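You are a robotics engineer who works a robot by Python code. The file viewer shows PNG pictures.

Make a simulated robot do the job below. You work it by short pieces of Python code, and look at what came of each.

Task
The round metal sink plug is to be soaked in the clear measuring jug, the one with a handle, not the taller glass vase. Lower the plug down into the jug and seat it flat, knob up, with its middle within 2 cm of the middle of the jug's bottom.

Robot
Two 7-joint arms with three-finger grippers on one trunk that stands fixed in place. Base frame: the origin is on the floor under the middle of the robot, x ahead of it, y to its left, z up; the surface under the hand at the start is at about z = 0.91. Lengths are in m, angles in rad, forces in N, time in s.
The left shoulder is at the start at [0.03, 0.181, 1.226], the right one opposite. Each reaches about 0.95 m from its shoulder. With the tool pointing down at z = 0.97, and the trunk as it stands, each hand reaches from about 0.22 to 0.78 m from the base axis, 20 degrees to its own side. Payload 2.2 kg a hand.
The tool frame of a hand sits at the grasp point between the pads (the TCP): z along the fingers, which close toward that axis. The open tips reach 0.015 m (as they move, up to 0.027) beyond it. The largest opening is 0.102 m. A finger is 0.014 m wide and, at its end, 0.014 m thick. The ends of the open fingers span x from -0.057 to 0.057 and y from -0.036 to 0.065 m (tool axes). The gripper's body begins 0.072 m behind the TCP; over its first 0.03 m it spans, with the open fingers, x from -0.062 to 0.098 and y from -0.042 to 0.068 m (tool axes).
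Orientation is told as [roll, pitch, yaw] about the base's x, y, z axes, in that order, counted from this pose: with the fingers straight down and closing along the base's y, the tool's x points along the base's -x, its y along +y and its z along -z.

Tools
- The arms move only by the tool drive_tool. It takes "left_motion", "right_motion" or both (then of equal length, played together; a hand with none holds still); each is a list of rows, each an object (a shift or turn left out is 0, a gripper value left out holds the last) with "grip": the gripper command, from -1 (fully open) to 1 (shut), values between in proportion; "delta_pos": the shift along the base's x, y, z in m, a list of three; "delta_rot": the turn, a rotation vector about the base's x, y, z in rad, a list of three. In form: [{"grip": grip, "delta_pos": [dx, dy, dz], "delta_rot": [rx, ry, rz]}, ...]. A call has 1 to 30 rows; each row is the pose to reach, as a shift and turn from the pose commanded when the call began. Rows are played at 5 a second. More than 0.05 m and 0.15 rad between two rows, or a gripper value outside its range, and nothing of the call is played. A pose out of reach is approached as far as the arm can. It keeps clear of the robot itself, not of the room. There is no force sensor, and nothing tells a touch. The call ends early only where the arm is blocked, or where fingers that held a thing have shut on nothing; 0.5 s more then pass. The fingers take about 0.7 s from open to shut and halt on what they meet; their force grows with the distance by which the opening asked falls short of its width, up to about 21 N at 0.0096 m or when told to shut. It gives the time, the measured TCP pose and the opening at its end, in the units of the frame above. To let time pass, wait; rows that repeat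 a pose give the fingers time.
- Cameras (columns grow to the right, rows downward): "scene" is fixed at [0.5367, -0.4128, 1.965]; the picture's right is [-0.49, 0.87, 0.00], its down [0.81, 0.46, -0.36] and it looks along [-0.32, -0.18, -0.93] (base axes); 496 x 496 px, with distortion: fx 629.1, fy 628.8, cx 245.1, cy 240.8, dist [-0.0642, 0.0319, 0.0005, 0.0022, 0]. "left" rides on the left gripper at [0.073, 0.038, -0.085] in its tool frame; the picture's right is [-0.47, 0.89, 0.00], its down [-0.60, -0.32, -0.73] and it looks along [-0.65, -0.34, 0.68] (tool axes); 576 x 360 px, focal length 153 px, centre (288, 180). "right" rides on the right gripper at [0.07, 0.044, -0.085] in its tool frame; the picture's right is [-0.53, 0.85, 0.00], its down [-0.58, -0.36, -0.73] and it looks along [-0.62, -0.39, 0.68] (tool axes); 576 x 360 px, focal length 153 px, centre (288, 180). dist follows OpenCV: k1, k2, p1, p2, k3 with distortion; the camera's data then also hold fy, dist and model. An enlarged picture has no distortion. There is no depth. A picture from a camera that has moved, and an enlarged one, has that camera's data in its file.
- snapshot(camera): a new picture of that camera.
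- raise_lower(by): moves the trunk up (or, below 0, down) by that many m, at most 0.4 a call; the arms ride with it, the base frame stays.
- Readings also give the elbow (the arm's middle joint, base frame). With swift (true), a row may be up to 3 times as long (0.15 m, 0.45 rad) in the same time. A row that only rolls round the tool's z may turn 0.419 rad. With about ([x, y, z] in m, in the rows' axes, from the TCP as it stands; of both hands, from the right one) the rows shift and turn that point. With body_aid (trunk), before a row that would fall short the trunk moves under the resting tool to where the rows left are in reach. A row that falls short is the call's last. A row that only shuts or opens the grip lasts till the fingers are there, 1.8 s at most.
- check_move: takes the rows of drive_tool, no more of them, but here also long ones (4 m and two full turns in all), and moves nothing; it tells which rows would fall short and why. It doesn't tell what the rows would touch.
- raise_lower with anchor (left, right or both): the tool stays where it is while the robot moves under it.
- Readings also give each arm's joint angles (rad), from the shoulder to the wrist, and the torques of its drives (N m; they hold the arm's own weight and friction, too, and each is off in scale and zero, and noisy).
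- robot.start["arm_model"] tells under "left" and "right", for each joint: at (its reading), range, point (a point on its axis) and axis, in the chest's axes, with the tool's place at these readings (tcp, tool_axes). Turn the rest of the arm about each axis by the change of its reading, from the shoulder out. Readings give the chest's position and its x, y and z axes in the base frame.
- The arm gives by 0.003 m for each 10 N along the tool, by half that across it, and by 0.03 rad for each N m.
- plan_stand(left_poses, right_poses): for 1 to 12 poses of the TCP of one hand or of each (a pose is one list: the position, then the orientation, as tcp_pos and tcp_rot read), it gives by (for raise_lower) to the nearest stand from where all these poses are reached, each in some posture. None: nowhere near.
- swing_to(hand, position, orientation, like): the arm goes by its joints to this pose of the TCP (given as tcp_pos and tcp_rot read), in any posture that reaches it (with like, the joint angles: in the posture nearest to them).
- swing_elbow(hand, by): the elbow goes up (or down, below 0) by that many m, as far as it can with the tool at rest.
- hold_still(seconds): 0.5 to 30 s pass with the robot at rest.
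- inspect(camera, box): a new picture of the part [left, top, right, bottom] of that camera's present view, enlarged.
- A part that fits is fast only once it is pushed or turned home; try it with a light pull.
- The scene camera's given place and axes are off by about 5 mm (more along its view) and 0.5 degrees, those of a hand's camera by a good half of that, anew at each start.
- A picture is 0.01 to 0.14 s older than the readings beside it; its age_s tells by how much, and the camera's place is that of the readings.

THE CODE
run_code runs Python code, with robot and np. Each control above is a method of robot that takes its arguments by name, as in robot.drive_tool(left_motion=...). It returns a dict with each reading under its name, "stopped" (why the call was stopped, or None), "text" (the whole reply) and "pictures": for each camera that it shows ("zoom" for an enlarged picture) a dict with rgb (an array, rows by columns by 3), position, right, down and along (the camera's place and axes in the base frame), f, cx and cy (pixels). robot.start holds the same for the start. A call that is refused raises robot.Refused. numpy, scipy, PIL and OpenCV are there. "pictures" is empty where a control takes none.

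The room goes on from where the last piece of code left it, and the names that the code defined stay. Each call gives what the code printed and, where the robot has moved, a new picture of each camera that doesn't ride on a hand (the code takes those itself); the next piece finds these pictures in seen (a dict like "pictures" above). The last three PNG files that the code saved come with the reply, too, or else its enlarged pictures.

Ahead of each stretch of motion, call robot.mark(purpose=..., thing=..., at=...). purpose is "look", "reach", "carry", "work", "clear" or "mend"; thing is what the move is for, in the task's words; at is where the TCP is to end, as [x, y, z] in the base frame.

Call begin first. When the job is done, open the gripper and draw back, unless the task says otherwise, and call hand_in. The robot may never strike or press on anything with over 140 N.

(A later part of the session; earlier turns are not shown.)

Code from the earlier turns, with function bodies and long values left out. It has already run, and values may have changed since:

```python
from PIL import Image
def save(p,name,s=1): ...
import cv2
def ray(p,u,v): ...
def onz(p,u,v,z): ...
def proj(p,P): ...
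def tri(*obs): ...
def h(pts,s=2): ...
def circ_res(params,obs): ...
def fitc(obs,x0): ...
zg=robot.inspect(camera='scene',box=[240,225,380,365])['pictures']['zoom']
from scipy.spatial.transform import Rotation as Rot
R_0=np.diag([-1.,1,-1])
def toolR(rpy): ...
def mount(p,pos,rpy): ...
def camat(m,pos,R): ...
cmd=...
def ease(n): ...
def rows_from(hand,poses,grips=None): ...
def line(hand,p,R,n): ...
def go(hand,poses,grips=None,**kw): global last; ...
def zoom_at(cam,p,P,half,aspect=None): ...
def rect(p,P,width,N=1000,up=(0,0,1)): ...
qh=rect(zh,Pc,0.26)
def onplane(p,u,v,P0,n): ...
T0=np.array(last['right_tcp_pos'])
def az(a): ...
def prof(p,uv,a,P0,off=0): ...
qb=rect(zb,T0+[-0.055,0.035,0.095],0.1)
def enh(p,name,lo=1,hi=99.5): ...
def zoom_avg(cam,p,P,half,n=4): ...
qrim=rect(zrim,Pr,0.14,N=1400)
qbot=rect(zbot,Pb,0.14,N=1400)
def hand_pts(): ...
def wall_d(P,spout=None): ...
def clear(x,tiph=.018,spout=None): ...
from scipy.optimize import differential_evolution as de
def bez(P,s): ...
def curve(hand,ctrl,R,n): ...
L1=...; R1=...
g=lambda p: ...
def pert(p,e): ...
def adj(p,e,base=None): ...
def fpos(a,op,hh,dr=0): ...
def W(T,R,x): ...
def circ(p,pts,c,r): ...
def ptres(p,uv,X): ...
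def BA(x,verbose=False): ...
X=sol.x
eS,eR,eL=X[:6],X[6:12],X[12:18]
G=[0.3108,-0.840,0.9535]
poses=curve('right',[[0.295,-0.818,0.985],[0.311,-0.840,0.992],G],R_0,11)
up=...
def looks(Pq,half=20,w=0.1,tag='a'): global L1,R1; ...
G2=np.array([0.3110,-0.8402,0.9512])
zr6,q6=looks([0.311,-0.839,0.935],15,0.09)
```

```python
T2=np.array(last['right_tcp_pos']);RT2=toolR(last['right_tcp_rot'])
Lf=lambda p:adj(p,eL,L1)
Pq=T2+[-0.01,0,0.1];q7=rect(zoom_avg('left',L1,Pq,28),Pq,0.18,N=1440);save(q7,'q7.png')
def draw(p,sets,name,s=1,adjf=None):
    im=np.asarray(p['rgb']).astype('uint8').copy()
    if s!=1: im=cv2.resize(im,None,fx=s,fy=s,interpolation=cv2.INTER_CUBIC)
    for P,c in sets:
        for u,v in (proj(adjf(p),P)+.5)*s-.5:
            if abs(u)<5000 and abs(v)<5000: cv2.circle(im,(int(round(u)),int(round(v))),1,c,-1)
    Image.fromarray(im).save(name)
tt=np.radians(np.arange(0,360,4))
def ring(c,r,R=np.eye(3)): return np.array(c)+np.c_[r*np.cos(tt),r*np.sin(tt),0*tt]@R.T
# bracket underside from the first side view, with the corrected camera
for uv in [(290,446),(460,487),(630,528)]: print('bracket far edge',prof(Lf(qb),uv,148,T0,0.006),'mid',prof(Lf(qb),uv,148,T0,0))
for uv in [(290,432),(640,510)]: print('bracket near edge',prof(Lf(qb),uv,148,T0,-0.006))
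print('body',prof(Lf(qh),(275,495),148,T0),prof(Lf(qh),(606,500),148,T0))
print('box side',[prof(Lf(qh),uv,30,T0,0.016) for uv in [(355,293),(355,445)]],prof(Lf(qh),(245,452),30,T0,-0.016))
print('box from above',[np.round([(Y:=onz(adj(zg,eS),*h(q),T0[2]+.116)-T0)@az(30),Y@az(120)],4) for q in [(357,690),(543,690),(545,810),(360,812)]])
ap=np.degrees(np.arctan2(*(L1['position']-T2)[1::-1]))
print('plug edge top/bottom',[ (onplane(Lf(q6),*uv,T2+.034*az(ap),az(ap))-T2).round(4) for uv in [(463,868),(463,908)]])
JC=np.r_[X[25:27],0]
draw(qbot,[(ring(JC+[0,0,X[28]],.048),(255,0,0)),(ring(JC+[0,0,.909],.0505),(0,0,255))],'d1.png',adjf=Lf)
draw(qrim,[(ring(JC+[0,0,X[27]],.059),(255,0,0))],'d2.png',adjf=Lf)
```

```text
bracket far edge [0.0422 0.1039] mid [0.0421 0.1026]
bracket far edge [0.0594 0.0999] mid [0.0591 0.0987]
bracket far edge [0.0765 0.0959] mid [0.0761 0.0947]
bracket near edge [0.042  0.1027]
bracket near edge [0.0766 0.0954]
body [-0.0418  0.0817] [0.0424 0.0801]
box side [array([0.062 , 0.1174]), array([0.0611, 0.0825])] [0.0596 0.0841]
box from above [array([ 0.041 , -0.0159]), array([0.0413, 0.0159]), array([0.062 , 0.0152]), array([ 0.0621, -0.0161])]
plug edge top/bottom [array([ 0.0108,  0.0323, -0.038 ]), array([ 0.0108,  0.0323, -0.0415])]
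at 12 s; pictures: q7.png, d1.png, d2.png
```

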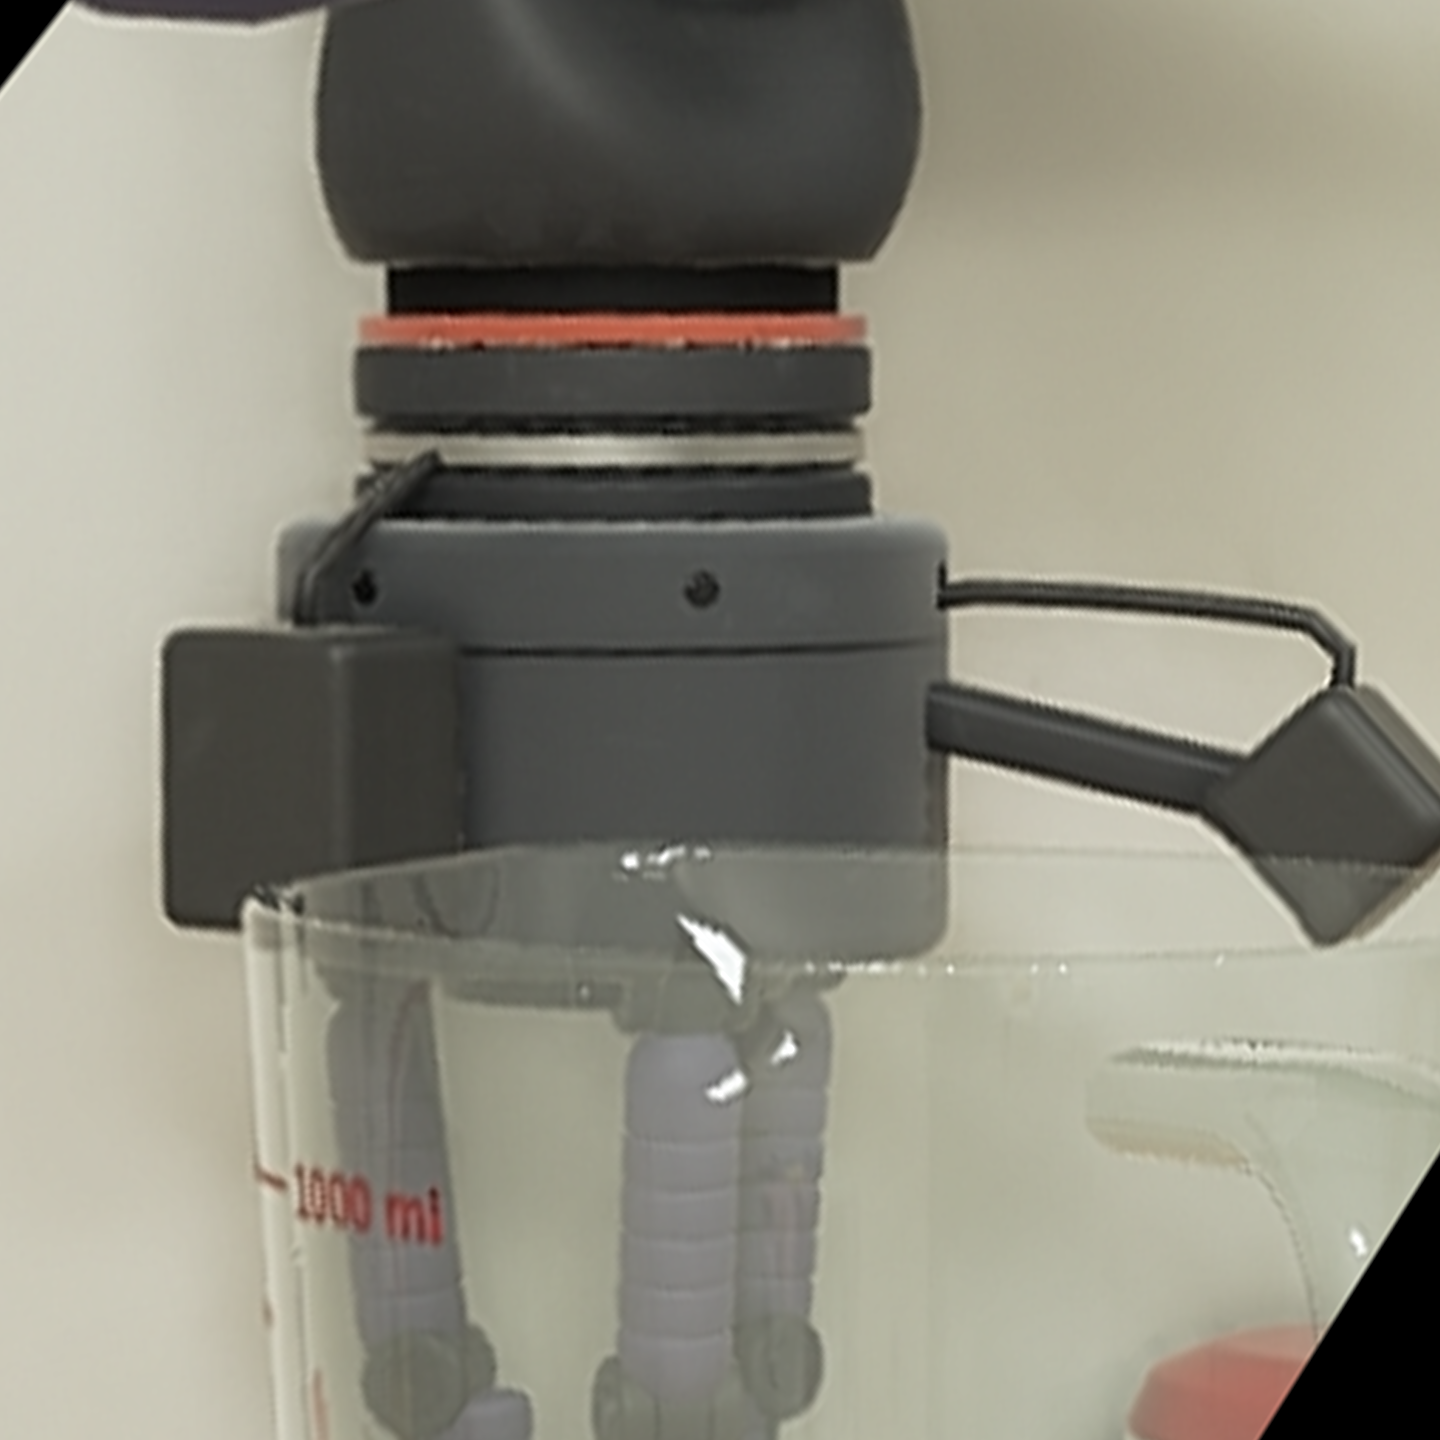

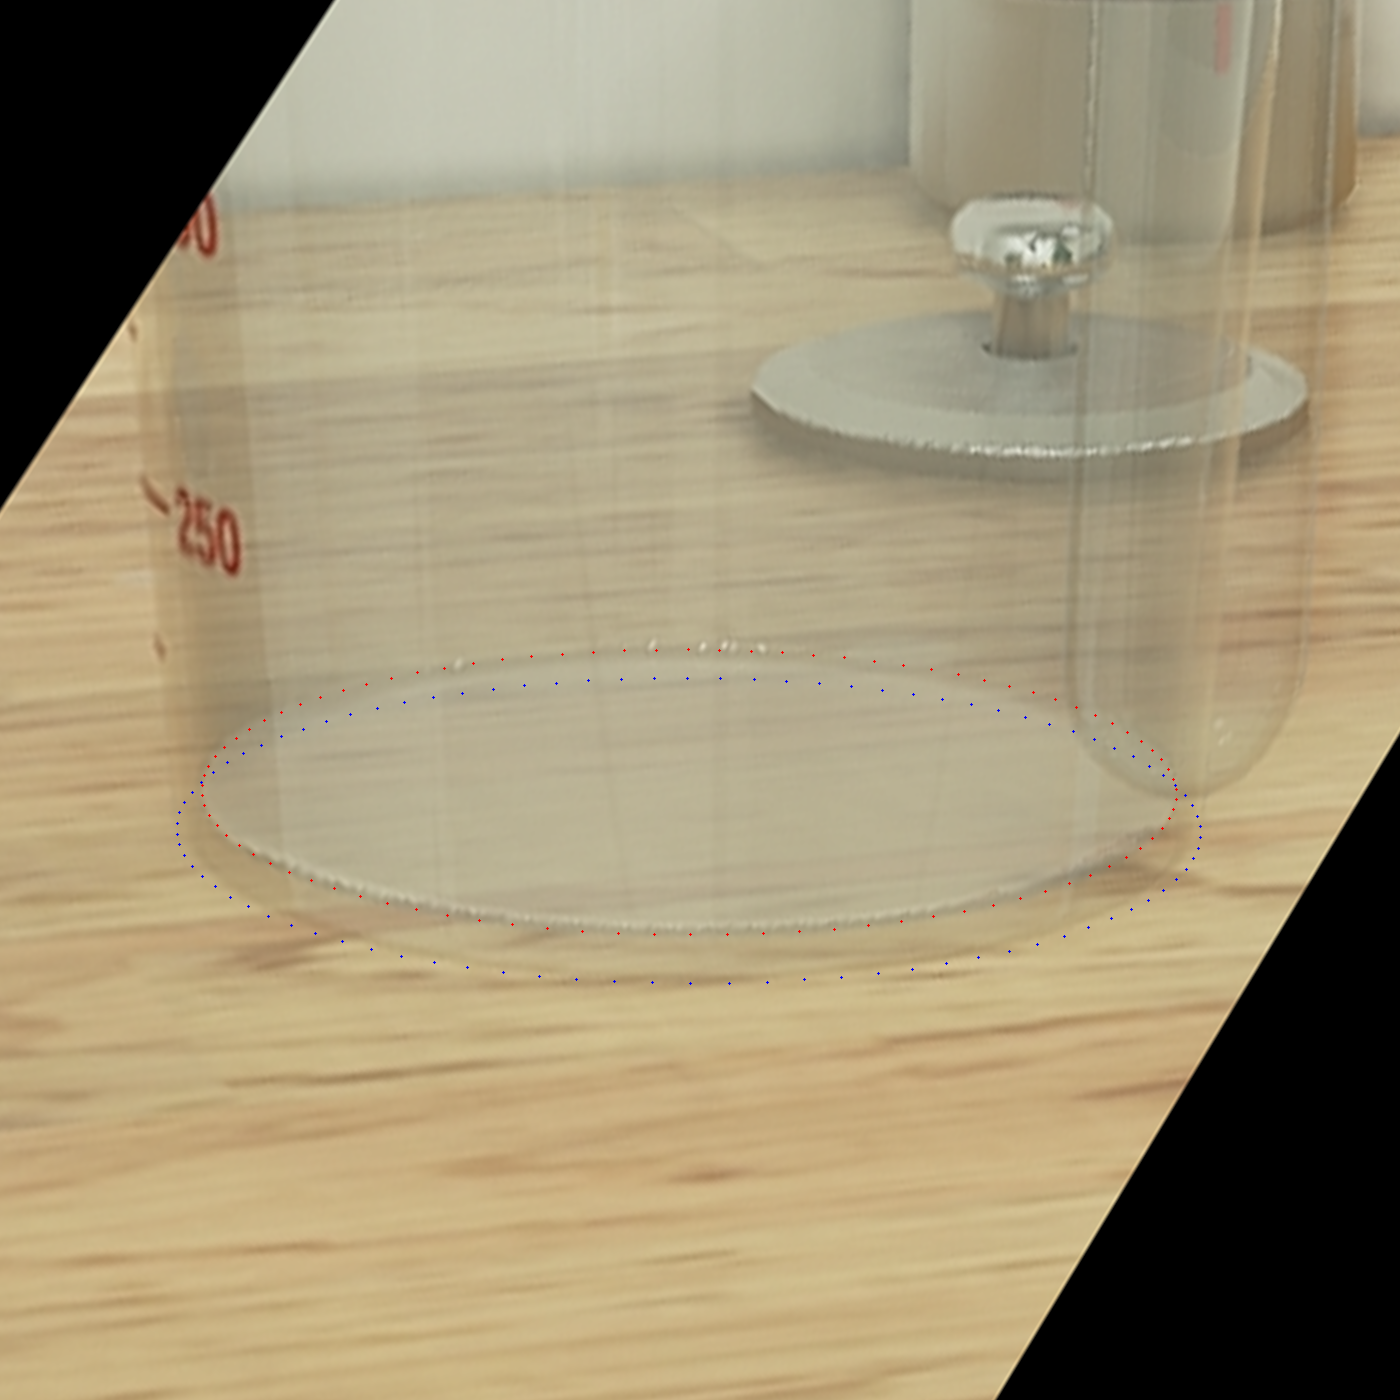

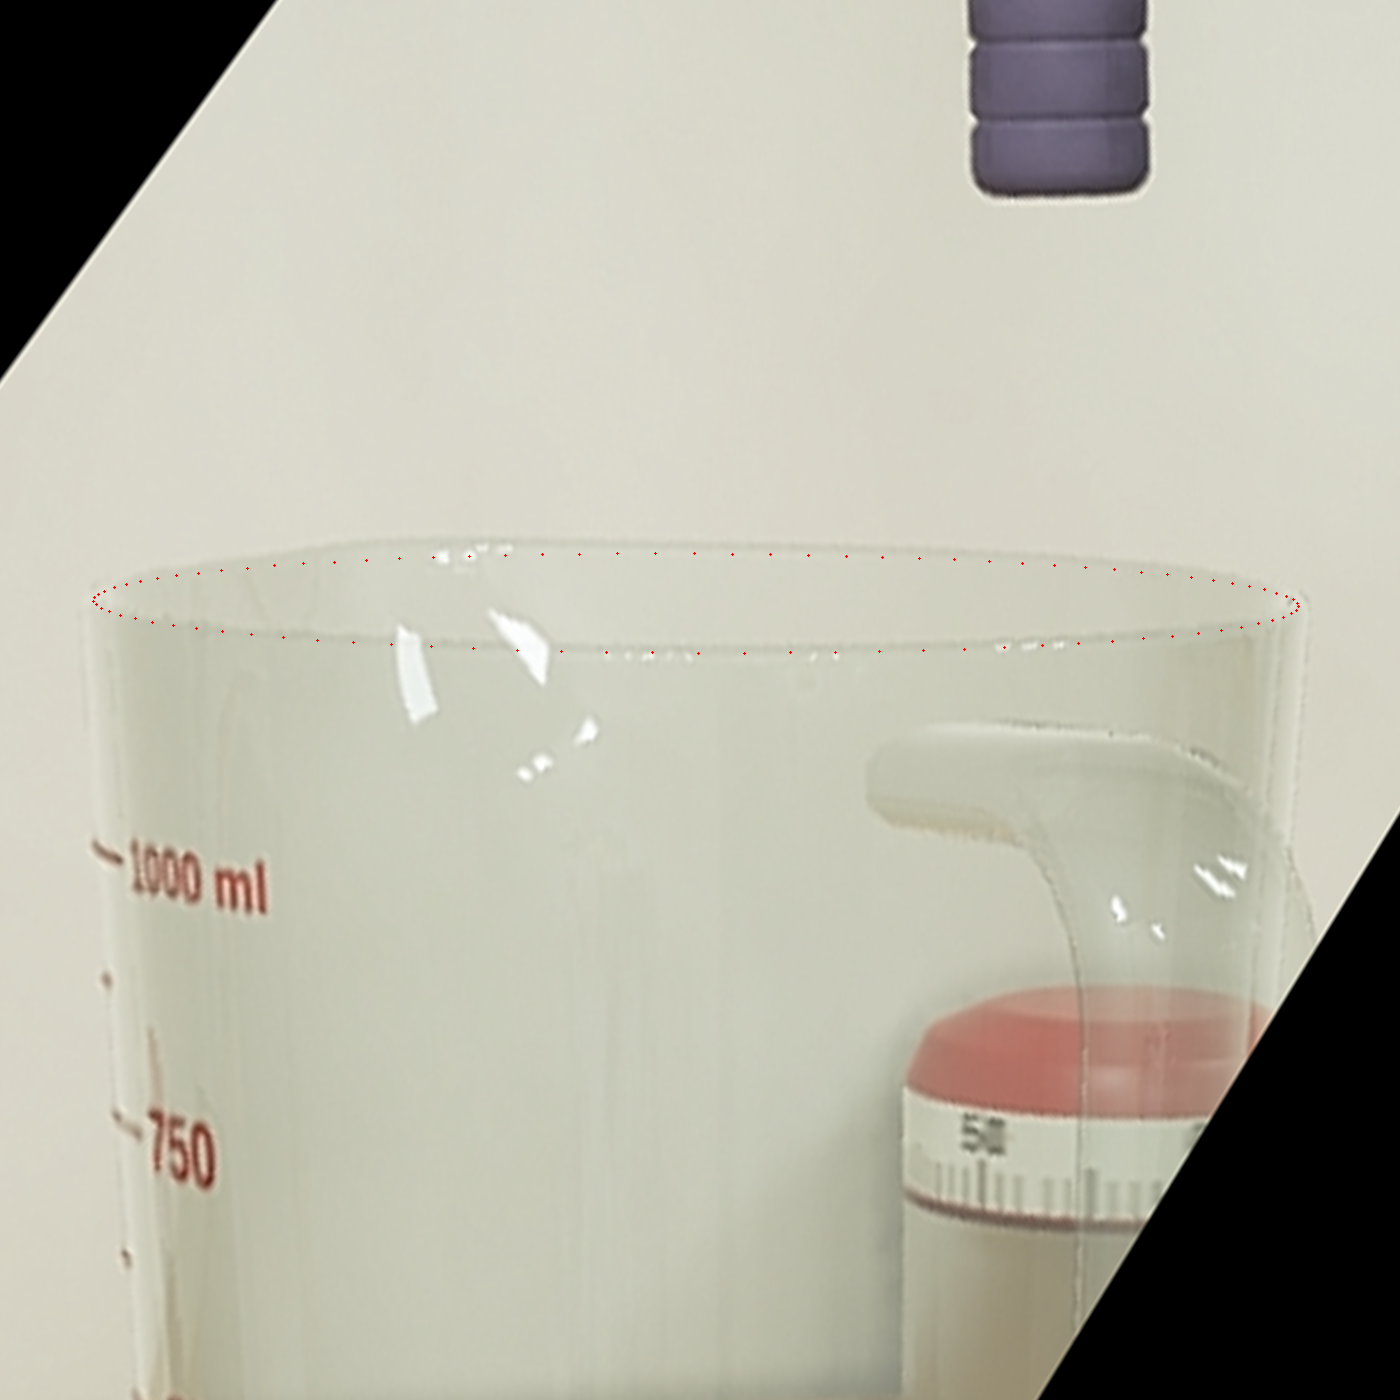

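```python
print('bracket now',[prof(Lf(q7),uv,148,T2,-0.006) for uv in [(930,750),(1200,812)]],'body',prof(Lf(q7),(277,570),ap+90,T2),prof(Lf(q7),(948,570),ap+90,T2))
t=np.radians(np.arange(0,360,5))
HP=dict(body=np.concatenate([np.c_[.0421*np.cos(t),.0421*np.sin(t),np.full_like(t,hh)] for hh in np.arange(.079,.131,.002)]),
 box=np.array([.0617*az(30)+s*az(120)+[0,0,hh] for s in np.linspace(-.0155,.0155,5) for hh in np.arange(.0825,.118,.001)]),
 bracket=np.array([r*az(148)+s*az(238)+[0,0,.1025-(r-.042)*.222] for r in np.arange(.042,.077,.0005) for s in (-.006,0,.006)]),
 cam=np.array([r*az(148)+s*az(238)+[0,0,.096-(r-.076)] for r in np.arange(.076,.093,.001) for s in (-.018,0,.018)]),
 plug=np.c_[.034*np.cos(t),.034*np.sin(t),np.full_like(t,-.042)])
ZF,ZR=.9128,1.0549
def gaps(T,R):
    out={}
    for n,P in HP.items():
        Q=T+P@(R@R_0.T).T;r=np.hypot(*(Q[:,:2]-JC[:2]).T);z=Q[:,2]
        zc=np.clip(z,ZF,ZR-.0012);rm=.048+.0012+(.0577-.048)*(zc-ZF)/(ZR-ZF)
        d=np.hypot(r-rm,np.maximum(z-zc,0))-.0012
        if n in('body','box','plug'): d=np.where((r>rm)&(z<ZR)&(r<.075),-d-.0024,d)
        if n=='bracket':
            i=np.abs(r-.0589)<.0015
            if i.any(): d=z[i]-ZR
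        out[n]=d.min()
        if n=='plug': out['floor']=z.min()-ZF;out['floor_mid']=z.mean()-ZF;out['off']=np.hypot(*(Q.mean(0)[:2]-JC[:2]))
    return out
def pose_of(x,lift=0):
    Rt=Rot.from_rotvec([x[2],x[3],0]).as_matrix()
    return JC+[x[0],x[1],ZF+lift]+Rt@[0,0,.042],Rt@R_0
mm=lambda g:{k:round(float(v)*1000,1) for k,v in g.items()}
for tl in (3,4,5,6):
  for need in (0.0005,0.0015):
    def obj(x):
        c=gaps(*pose_of(x));return -min(c['body'],c['box'],c['plug'])+3*max(0,need-c['bracket'])+max(0,np.hypot(x[2],x[3])-np.radians(tl))
    x=de(obj,[(-.014,.014)]*2+[(-.11,.11)]*2,seed=1,maxiter=100,tol=1e-4,polish=False).x
    print(tl,x.round(4),pose_of(x)[0].round(4),mm(gaps(*pose_of(x))))
```

```text
bracket now [array([0.0399, 0.1026]), array([0.0733, 0.0959])] body [-0.0435  0.1236] [0.0395 0.124 ]
3 [-0.0083  0.0012  0.0516 -0.009 ] [ 0.3399 -0.6145  0.9547] {'body': 3.4, 'box': 3.4, 'bracket': 0.5, 'cam': 21.4, 'plug': 5.6, 'floor': -1.8, 'floor_mid': 0.0, 'off': 8.4}
3 [-0.011   0.0008  0.0498  0.0161] [ 0.3383 -0.6149  0.9547] {'body': 3.6, 'box': 3.0, 'bracket': 1.5, 'cam': 20.6, 'plug': 3.0, 'floor': -1.8, 'floor_mid': 0.0, 'off': 11.1}
4 [-0.0077  0.0034  0.0684 -0.0141] [ 0.3403 -0.613   0.9547] {'body': 3.5, 'box': 3.5, 'bracket': 0.5, 'cam': 21.3, 'plug': 5.6, 'floor': -2.4, 'floor_mid': 0.0, 'off': 8.4}
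4 [-0.0103  0.0031  0.0694  0.008 ] [ 0.3387 -0.6134  0.9547] {'body': 3.3, 'box': 3.3, 'bracket': 1.5, 'cam': 20.6, 'plug': 3.3, 'floor': -2.4, 'floor_mid': 0.0, 'off': 10.8}
5 [-0.0072  0.0056  0.0853 -0.0182] [ 0.3406 -0.6115  0.9546] {'body': 3.5, 'box': 3.5, 'bracket': 0.5, 'cam': 21.3, 'plug': 4.9, 'floor': -3.0, 'floor_mid': 0.0, 'off': 9.2}
5 [-0.0102  0.0035  0.0729  0.007 ] [ 0.3387 -0.6131  0.9547] {'body': 3.3, 'box': 3.3, 'bracket': 1.5, 'cam': 20.6, 'plug': 3.3, 'floor': -2.5, 'floor_mid': 0.0, 'off': 10.8}
6 [-0.0069  0.0074  0.0984 -0.0207] [ 0.3408 -0.6103  0.9546] {'body': 3.6, 'box': 3.6, 'bracket': 0.5, 'cam': 21.3, 'plug': 4.1, 'floor': -3.4, 'floor_mid': 0.0, 'off': 10.1}
6 [-0.0102  0.0035  0.0731  0.0069] [ 0.3388 -0.6131  0.9547] {'body': 3.3, 'box': 3.3, 'bracket': 1.5, 'cam': 20.6, 'plug': 3.3, 'floor': -2.5, 'floor_mid': 0.0, 'off': 10.8}
at 12 s; pictures: none, as the robot has not moved
```

```python
from scipy.interpolate import PchipInterpolator
TF,RF=pose_of([-0.0085,0.001,0.052,-0.006],0.0018);print(TF,mm(gaps(TF,RF)))
def through(hand,wps,R,n,prof_=None):
    p0,Ra=cmd[hand];rv=Rot.from_matrix(R@Ra.T).as_rotvec()
    Wp=np.array([p0]+wps);L=np.r_[0,np.cumsum(np.linalg.norm(np.diff(Wp,axis=0),axis=1))];L/=L[-1];f=PchipInterpolator(L,Wp)
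    return [(f(e),Rot.from_rotvec(rv*np.clip((e-.15)/.55,0,1)).as_matrix()@Ra) for e in (ease(n) if prof_ is None else prof_)]
v=np.r_[.2,.5,.9,1.2,1.4,1.5,1.5,1.5,1.5,1.5,1.4,1.3,1.2,1.0,.85,.75,.7,.7,.8,.9,1,1,1,.9,.7,.45,.2];pr=np.cumsum(v)/v.sum()
poses=through('right',[[0.312,-0.835,0.99],[0.319,-0.797,1.07],[0.327,-0.735,1.122],[0.335,-0.665,1.136],[0.3392,-0.624,1.121],[0.3398,-0.617,1.085],[0.3398,-0.617,0.99]],RF,27,pr)
for p,R in poses: print(p.round(3),mm(gaps(p,R)))
chk=robot.check_move(right_motion=rows_from('right',poses))['text'];print(chk)
if 'every row' in chk and min(min(gaps(p,R)[k] for k in('body','box','plug','cam','bracket')) for p,R in poses)>0.005:
    robot.mark(purpose='carry',thing='sink plug',at=TF.tolist())
    go('right',poses)
    R1=robot.snapshot(camera='right')['pictures']['right'];save(R1,'R1.png',2)
    L1=robot.snapshot(camera='left')['pictures']['left']
    Pq=JC+[0,0,1.055];q8=rect(zoom_avg('left',L1,Pq,28),Pq,0.15,N=1500);save(q8,'q8.png')
    zs3=robot.inspect(camera='scene',box=[143,254,233,344])['pictures']['zoom'];save(zs3,'zs3.png',3)
```

```text
[ 0.33988006 -0.61470978  0.95654247] {'body': 3.6, 'box': 3.4, 'bracket': 2.4, 'cam': 21.0, 'plug': 5.6, 'floor': 0.0, 'floor_mid': 1.8, 'off': 8.6}
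[ 0.311 -0.84   0.955] {'body': 127.5, 'box': 122.4, 'bracket': 146.6, 'cam': 134.6, 'plug': 145.2, 'floor': -0.1, 'floor_mid': -0.1, 'off': 229.6}
[ 0.311 -0.839  0.963] {'body': 126.7, 'box': 121.6, 'bracket': 145.6, 'cam': 133.4, 'plug': 143.8, 'floor': 8.6, 'floor_mid': 8.6, 'off': 228.8}
[ 0.312 -0.837  0.979] {'body': 124.6, 'box': 119.7, 'bracket': 144.8, 'cam': 131.4, 'plug': 140.6, 'floor': 24.0, 'floor_mid': 24.0, 'off': 226.6}
[ 0.312 -0.833  0.999] {'body': 122.6, 'box': 118.6, 'bracket': 145.0, 'cam': 129.8, 'plug': 135.0, 'floor': 43.8, 'floor_mid': 43.8, 'off': 222.4}
[ 0.314 -0.825  1.022] {'body': 121.5, 'box': 118.6, 'bracket': 145.8, 'cam': 129.0, 'plug': 125.2, 'floor': 66.8, 'floor_mid': 66.8, 'off': 214.2}
[ 0.316 -0.813  1.045] {'body': 122.8, 'box': 121.5, 'bracket': 148.6, 'cam': 130.7, 'plug': 111.3, 'floor': 90.4, 'floor_mid': 90.6, 'off': 201.8}
[ 0.319 -0.799  1.067] {'body': 126.7, 'box': 126.8, 'bracket': 153.0, 'cam': 134.8, 'plug': 95.6, 'floor': 111.7, 'floor_mid': 112.1, 'off': 187.7}
[ 0.321 -0.783  1.087] {'body': 132.7, 'box': 134.1, 'bracket': 158.8, 'cam': 141.0, 'plug': 77.9, 'floor': 131.2, 'floor_mid': 131.7, 'off': 171.4}
[ 0.324 -0.764  1.105] {'body': 140.5, 'box': 143.1, 'bracket': 165.7, 'cam': 148.7, 'plug': 58.2, 'floor': 149.6, 'floor_mid': 150.4, 'off': 151.3}
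[ 0.326 -0.742  1.119] {'body': 147.8, 'box': 151.2, 'bracket': 171.4, 'cam': 155.4, 'plug': 42.6, 'floor': 163.4, 'floor_mid': 164.4, 'off': 129.2}
[ 0.329 -0.72   1.127] {'body': 152.4, 'box': 156.2, 'bracket': 173.8, 'cam': 158.8, 'plug': 34.0, 'floor': 170.7, 'floor_mid': 171.9, 'off': 107.4}
[ 0.331 -0.698  1.132] {'body': 157.4, 'box': 161.3, 'bracket': 176.3, 'cam': 162.2, 'plug': 36.3, 'floor': 176.1, 'floor_mid': 177.4, 'off': 85.0}
[ 0.334 -0.678  1.135] {'body': 160.0, 'box': 164.2, 'bracket': 178.1, 'cam': 164.6, 'plug': 38.9, 'floor': 179.2, 'floor_mid': 180.6, 'off': 64.0}
[ 0.335 -0.661  1.136] {'body': 159.7, 'box': 164.4, 'bracket': 181.5, 'cam': 165.1, 'plug': 38.6, 'floor': 179.5, 'floor_mid': 181.0, 'off': 47.0}
[ 0.337 -0.644  1.132] {'body': 155.3, 'box': 161.2, 'bracket': 177.3, 'cam': 162.3, 'plug': 34.1, 'floor': 176.0, 'floor_mid': 177.6, 'off': 30.8}
[ 0.339 -0.631  1.127] {'body': 149.0, 'box': 155.9, 'bracket': 172.1, 'cam': 157.6, 'plug': 29.2, 'floor': 170.5, 'floor_mid': 172.2, 'off': 18.4}
[ 0.339 -0.624  1.121] {'body': 142.7, 'box': 149.9, 'bracket': 166.4, 'cam': 152.2, 'plug': 25.7, 'floor': 164.4, 'floor_mid': 166.2, 'off': 12.3}
[ 0.34  -0.621  1.112] {'body': 133.5, 'box': 140.6, 'bracket': 157.2, 'cam': 143.4, 'plug': 19.7, 'floor': 155.1, 'floor_mid': 156.9, 'off': 10.1}
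[ 0.34  -0.618  1.097] {'body': 118.6, 'box': 125.6, 'bracket': 142.4, 'cam': 129.2, 'plug': 14.7, 'floor': 140.2, 'floor_mid': 141.9, 'off': 8.9}
[ 0.34  -0.617  1.08 ] {'body': 102.4, 'box': 109.3, 'bracket': 126.1, 'cam': 113.8, 'plug': 13.9, 'floor': 123.8, 'floor_mid': 125.6, 'off': 8.7}
[ 0.34  -0.617  1.063] {'body': 85.4, 'box': 92.3, 'bracket': 109.0, 'cam': 97.8, 'plug': 12.7, 'floor': 106.8, 'floor_mid': 108.6, 'off': 8.7}
[ 0.34  -0.617  1.046] {'body': 68.3, 'box': 75.2, 'bracket': 91.9, 'cam': 82.2, 'plug': 11.5, 'floor': 89.7, 'floor_mid': 91.4, 'off': 8.7}
[ 0.34  -0.617  1.029] {'body': 51.2, 'box': 58.1, 'bracket': 74.7, 'cam': 67.3, 'plug': 10.4, 'floor': 72.5, 'floor_mid': 74.2, 'off': 8.7}
[ 0.34  -0.617  1.013] {'body': 35.8, 'box': 42.6, 'bracket': 59.2, 'cam': 55.0, 'plug': 9.3, 'floor': 56.9, 'floor_mid': 58.7, 'off': 8.7}
[ 0.34  -0.617  1.001] {'body': 23.9, 'box': 30.7, 'bracket': 47.0, 'cam': 46.3, 'plug': 8.5, 'floor': 44.8, 'floor_mid': 46.6, 'off': 8.7}
[ 0.34  -0.617  0.993] {'body': 16.3, 'box': 23.0, 'bracket': 39.2, 'cam': 40.6, 'plug': 7.9, 'floor': 37.0, 'floor_mid': 38.7, 'off': 8.7}
[ 0.34  -0.617  0.99 ] {'body': 13.0, 'box': 19.7, 'bracket': 35.7, 'cam': 38.1, 'plug': 7.7, 'floor': 33.5, 'floor_mid': 35.3, 'off': 8.7}
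every row is in reach
None time_s: 18.8
left_tcp_pos: [0.5798, -0.118, 1.1045]
left_tcp_rot: [-1.058, -0.05, -0.365]
left_opening: 0.1002
left_joint angles: [-0.162, 0.97, 0.12, 1.215, 0.761, 1.204, -0.592]
left_joint torques: [-10.67, -23.08, -19.72, -1.22, 0.57, 0.8, 0.41]
left_elbow: [0.3614, 0.1828, 1.3915]
right_tcp_pos: [0.3407, -0.6169, 0.9949]
right_tcp_rot: [0.051, -0.006, 0.0]
right_opening: 0.0172
right_joint angles: [0.941, 0.363, 0.253, 1.524, -0.243, 0.766, -0.787]
right_joint torques: [-3.91, -15.24, -9.86, -8.06, 0.06, 0.15, -0.08]
right_elbow: [0.1519, -0.4429, 1.457]
right joints allow a turn about the tool's z of: [3.665, -2.094]
trunk travel left (down, up): [-0.31, 0.23]
chest position: [0.0045, -0.0025, 1.2243]
chest axes: [[1.0, 0.0, -0.0032], [0.0, 1.0, 0.002], [0.0032, -0.002, 1.0]]
at 19 s; pictures: scene, R1.png, q8.png, zs3.png
```

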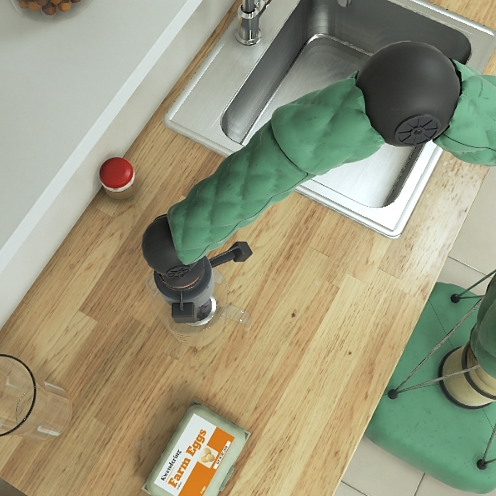

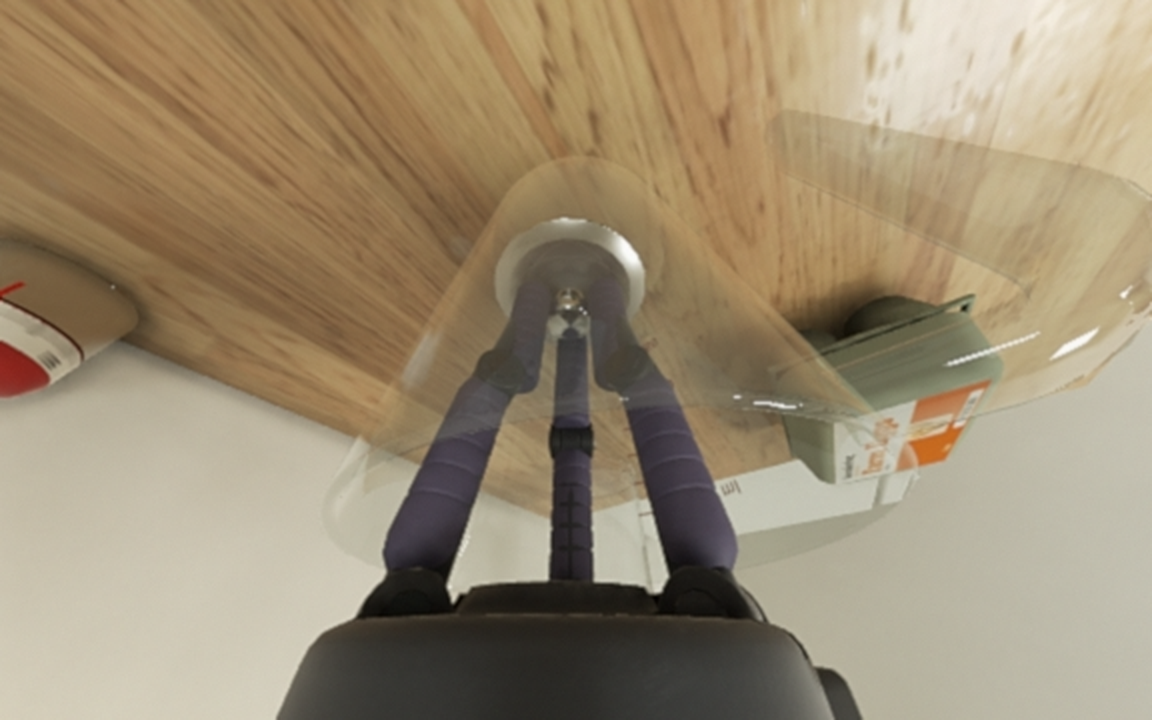

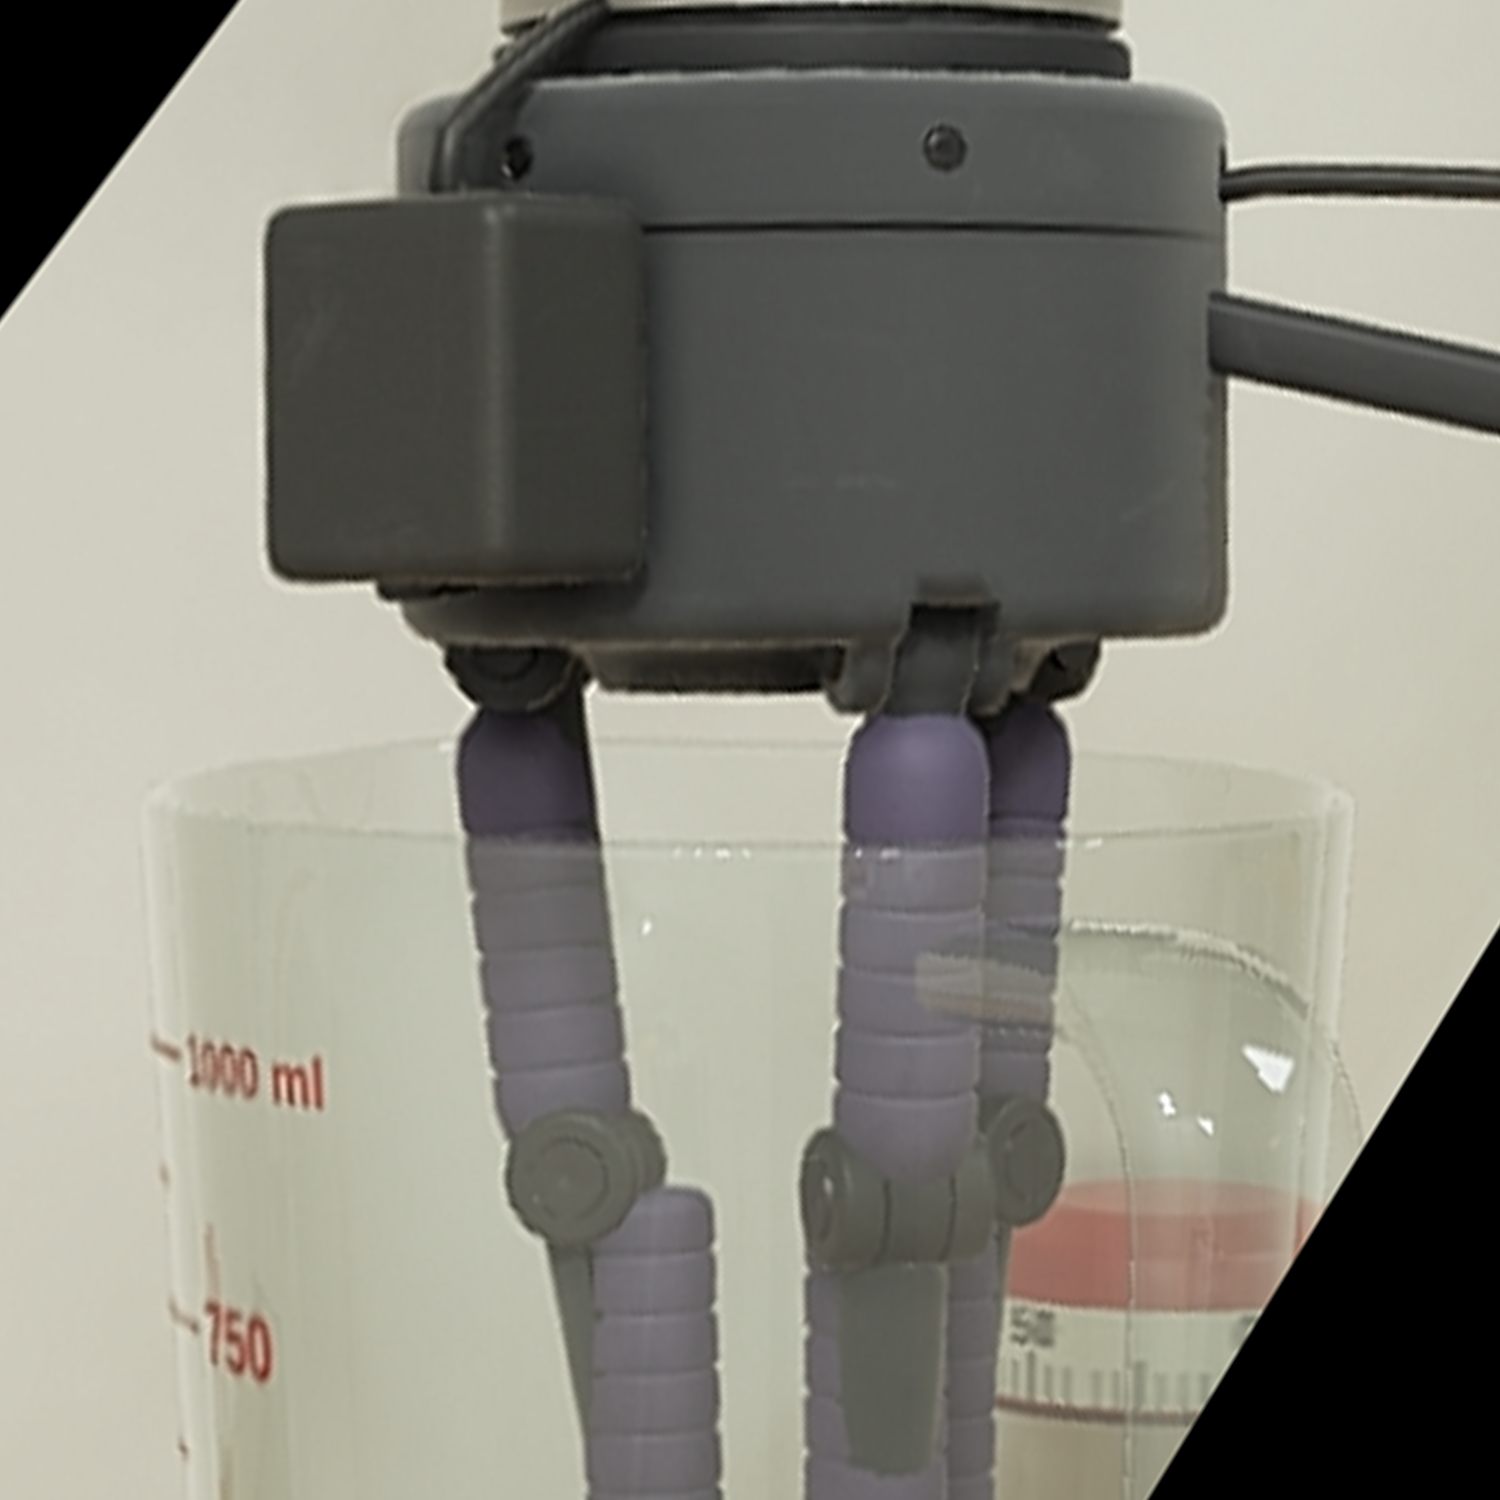

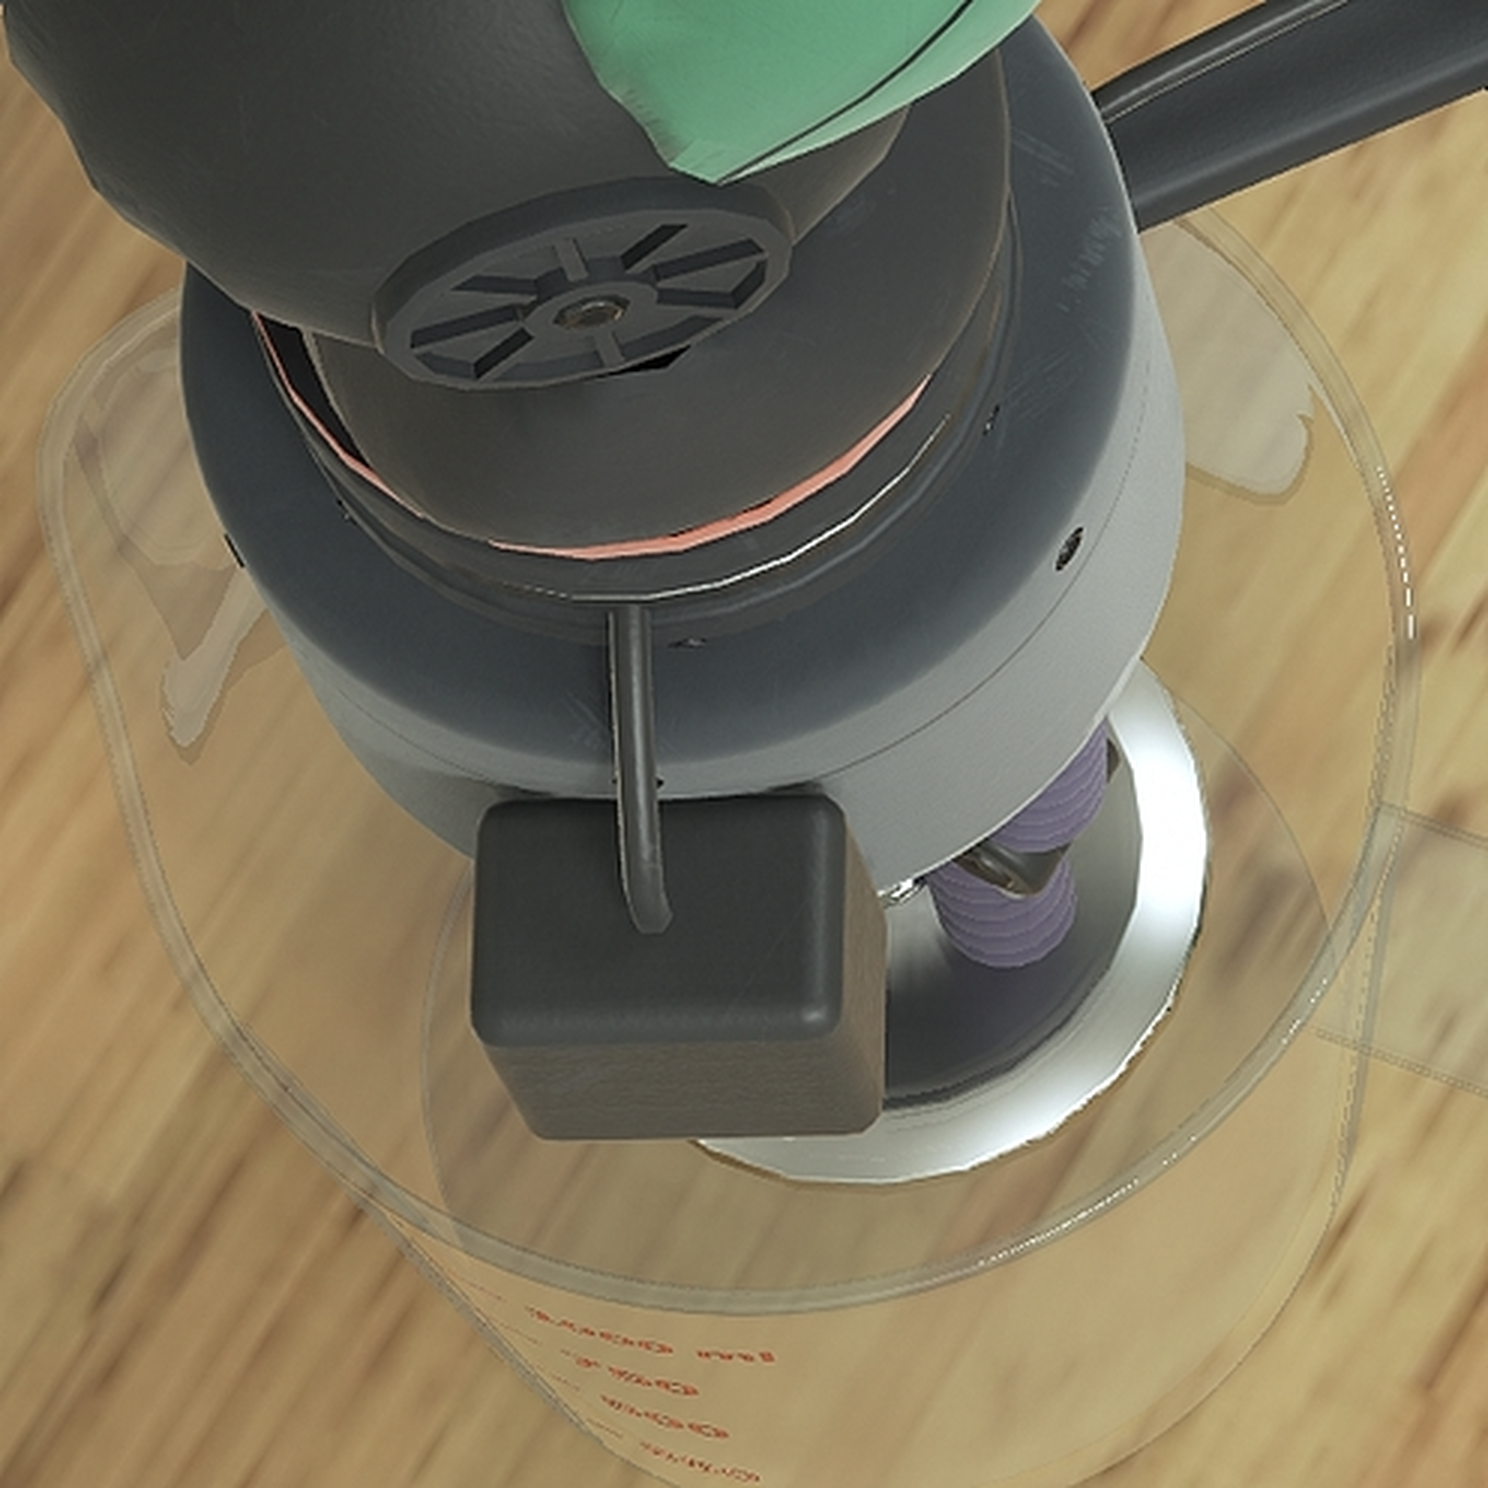

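```python
T3=np.array(last['right_tcp_pos']);RT3=toolR(last['right_tcp_rot'])
S=lambda p:adj(p,eS)
def handsets(T,R):
    Q=R@R_0.T
    bx=np.array([r*az(30)+s*az(120)+[0,0,hh] for hh in(.0825,.117) for r,s in [(.0617,s) for s in np.linspace(-.016,.016,20)]+[(r,s) for r in np.linspace(.04,.0617,12) for s in(-.016,.016)]])
    return [(ring(T+Q@[0,0,.079],.0421,Q),(255,0,0)),(T+bx@Q.T,(255,0,0)),(T+HP['bracket']@Q.T,(255,0,0)),(T+HP['plug']@Q.T,(255,0,255)),(ring(JC+[0,0,ZR],.0577),(0,0,255)),(ring(JC+[0,0,ZF],.048),(0,0,255))]
draw(q8,handsets(T3,RT3),'d1.png',adjf=Lf);draw(zs3,handsets(T3,RT3),'d2.png',3,adjf=S)
Pq=JC+[0,0,0.94];q9=rect(zoom_avg('left',L1,Pq,25),Pq,0.13,N=1300);draw(q9,handsets(T3,RT3),'d3.png',adjf=Lf)
print(mm(gaps(T3,RT3)))
```

```text
{'body': 17.9, 'box': 24.2, 'bracket': 40.4, 'cam': 41.1, 'plug': 8.9, 'floor': 38.4, 'floor_mid': 40.2, 'off': 7.8}
at 19 s; pictures: d1.png, d2.png, d3.png
```

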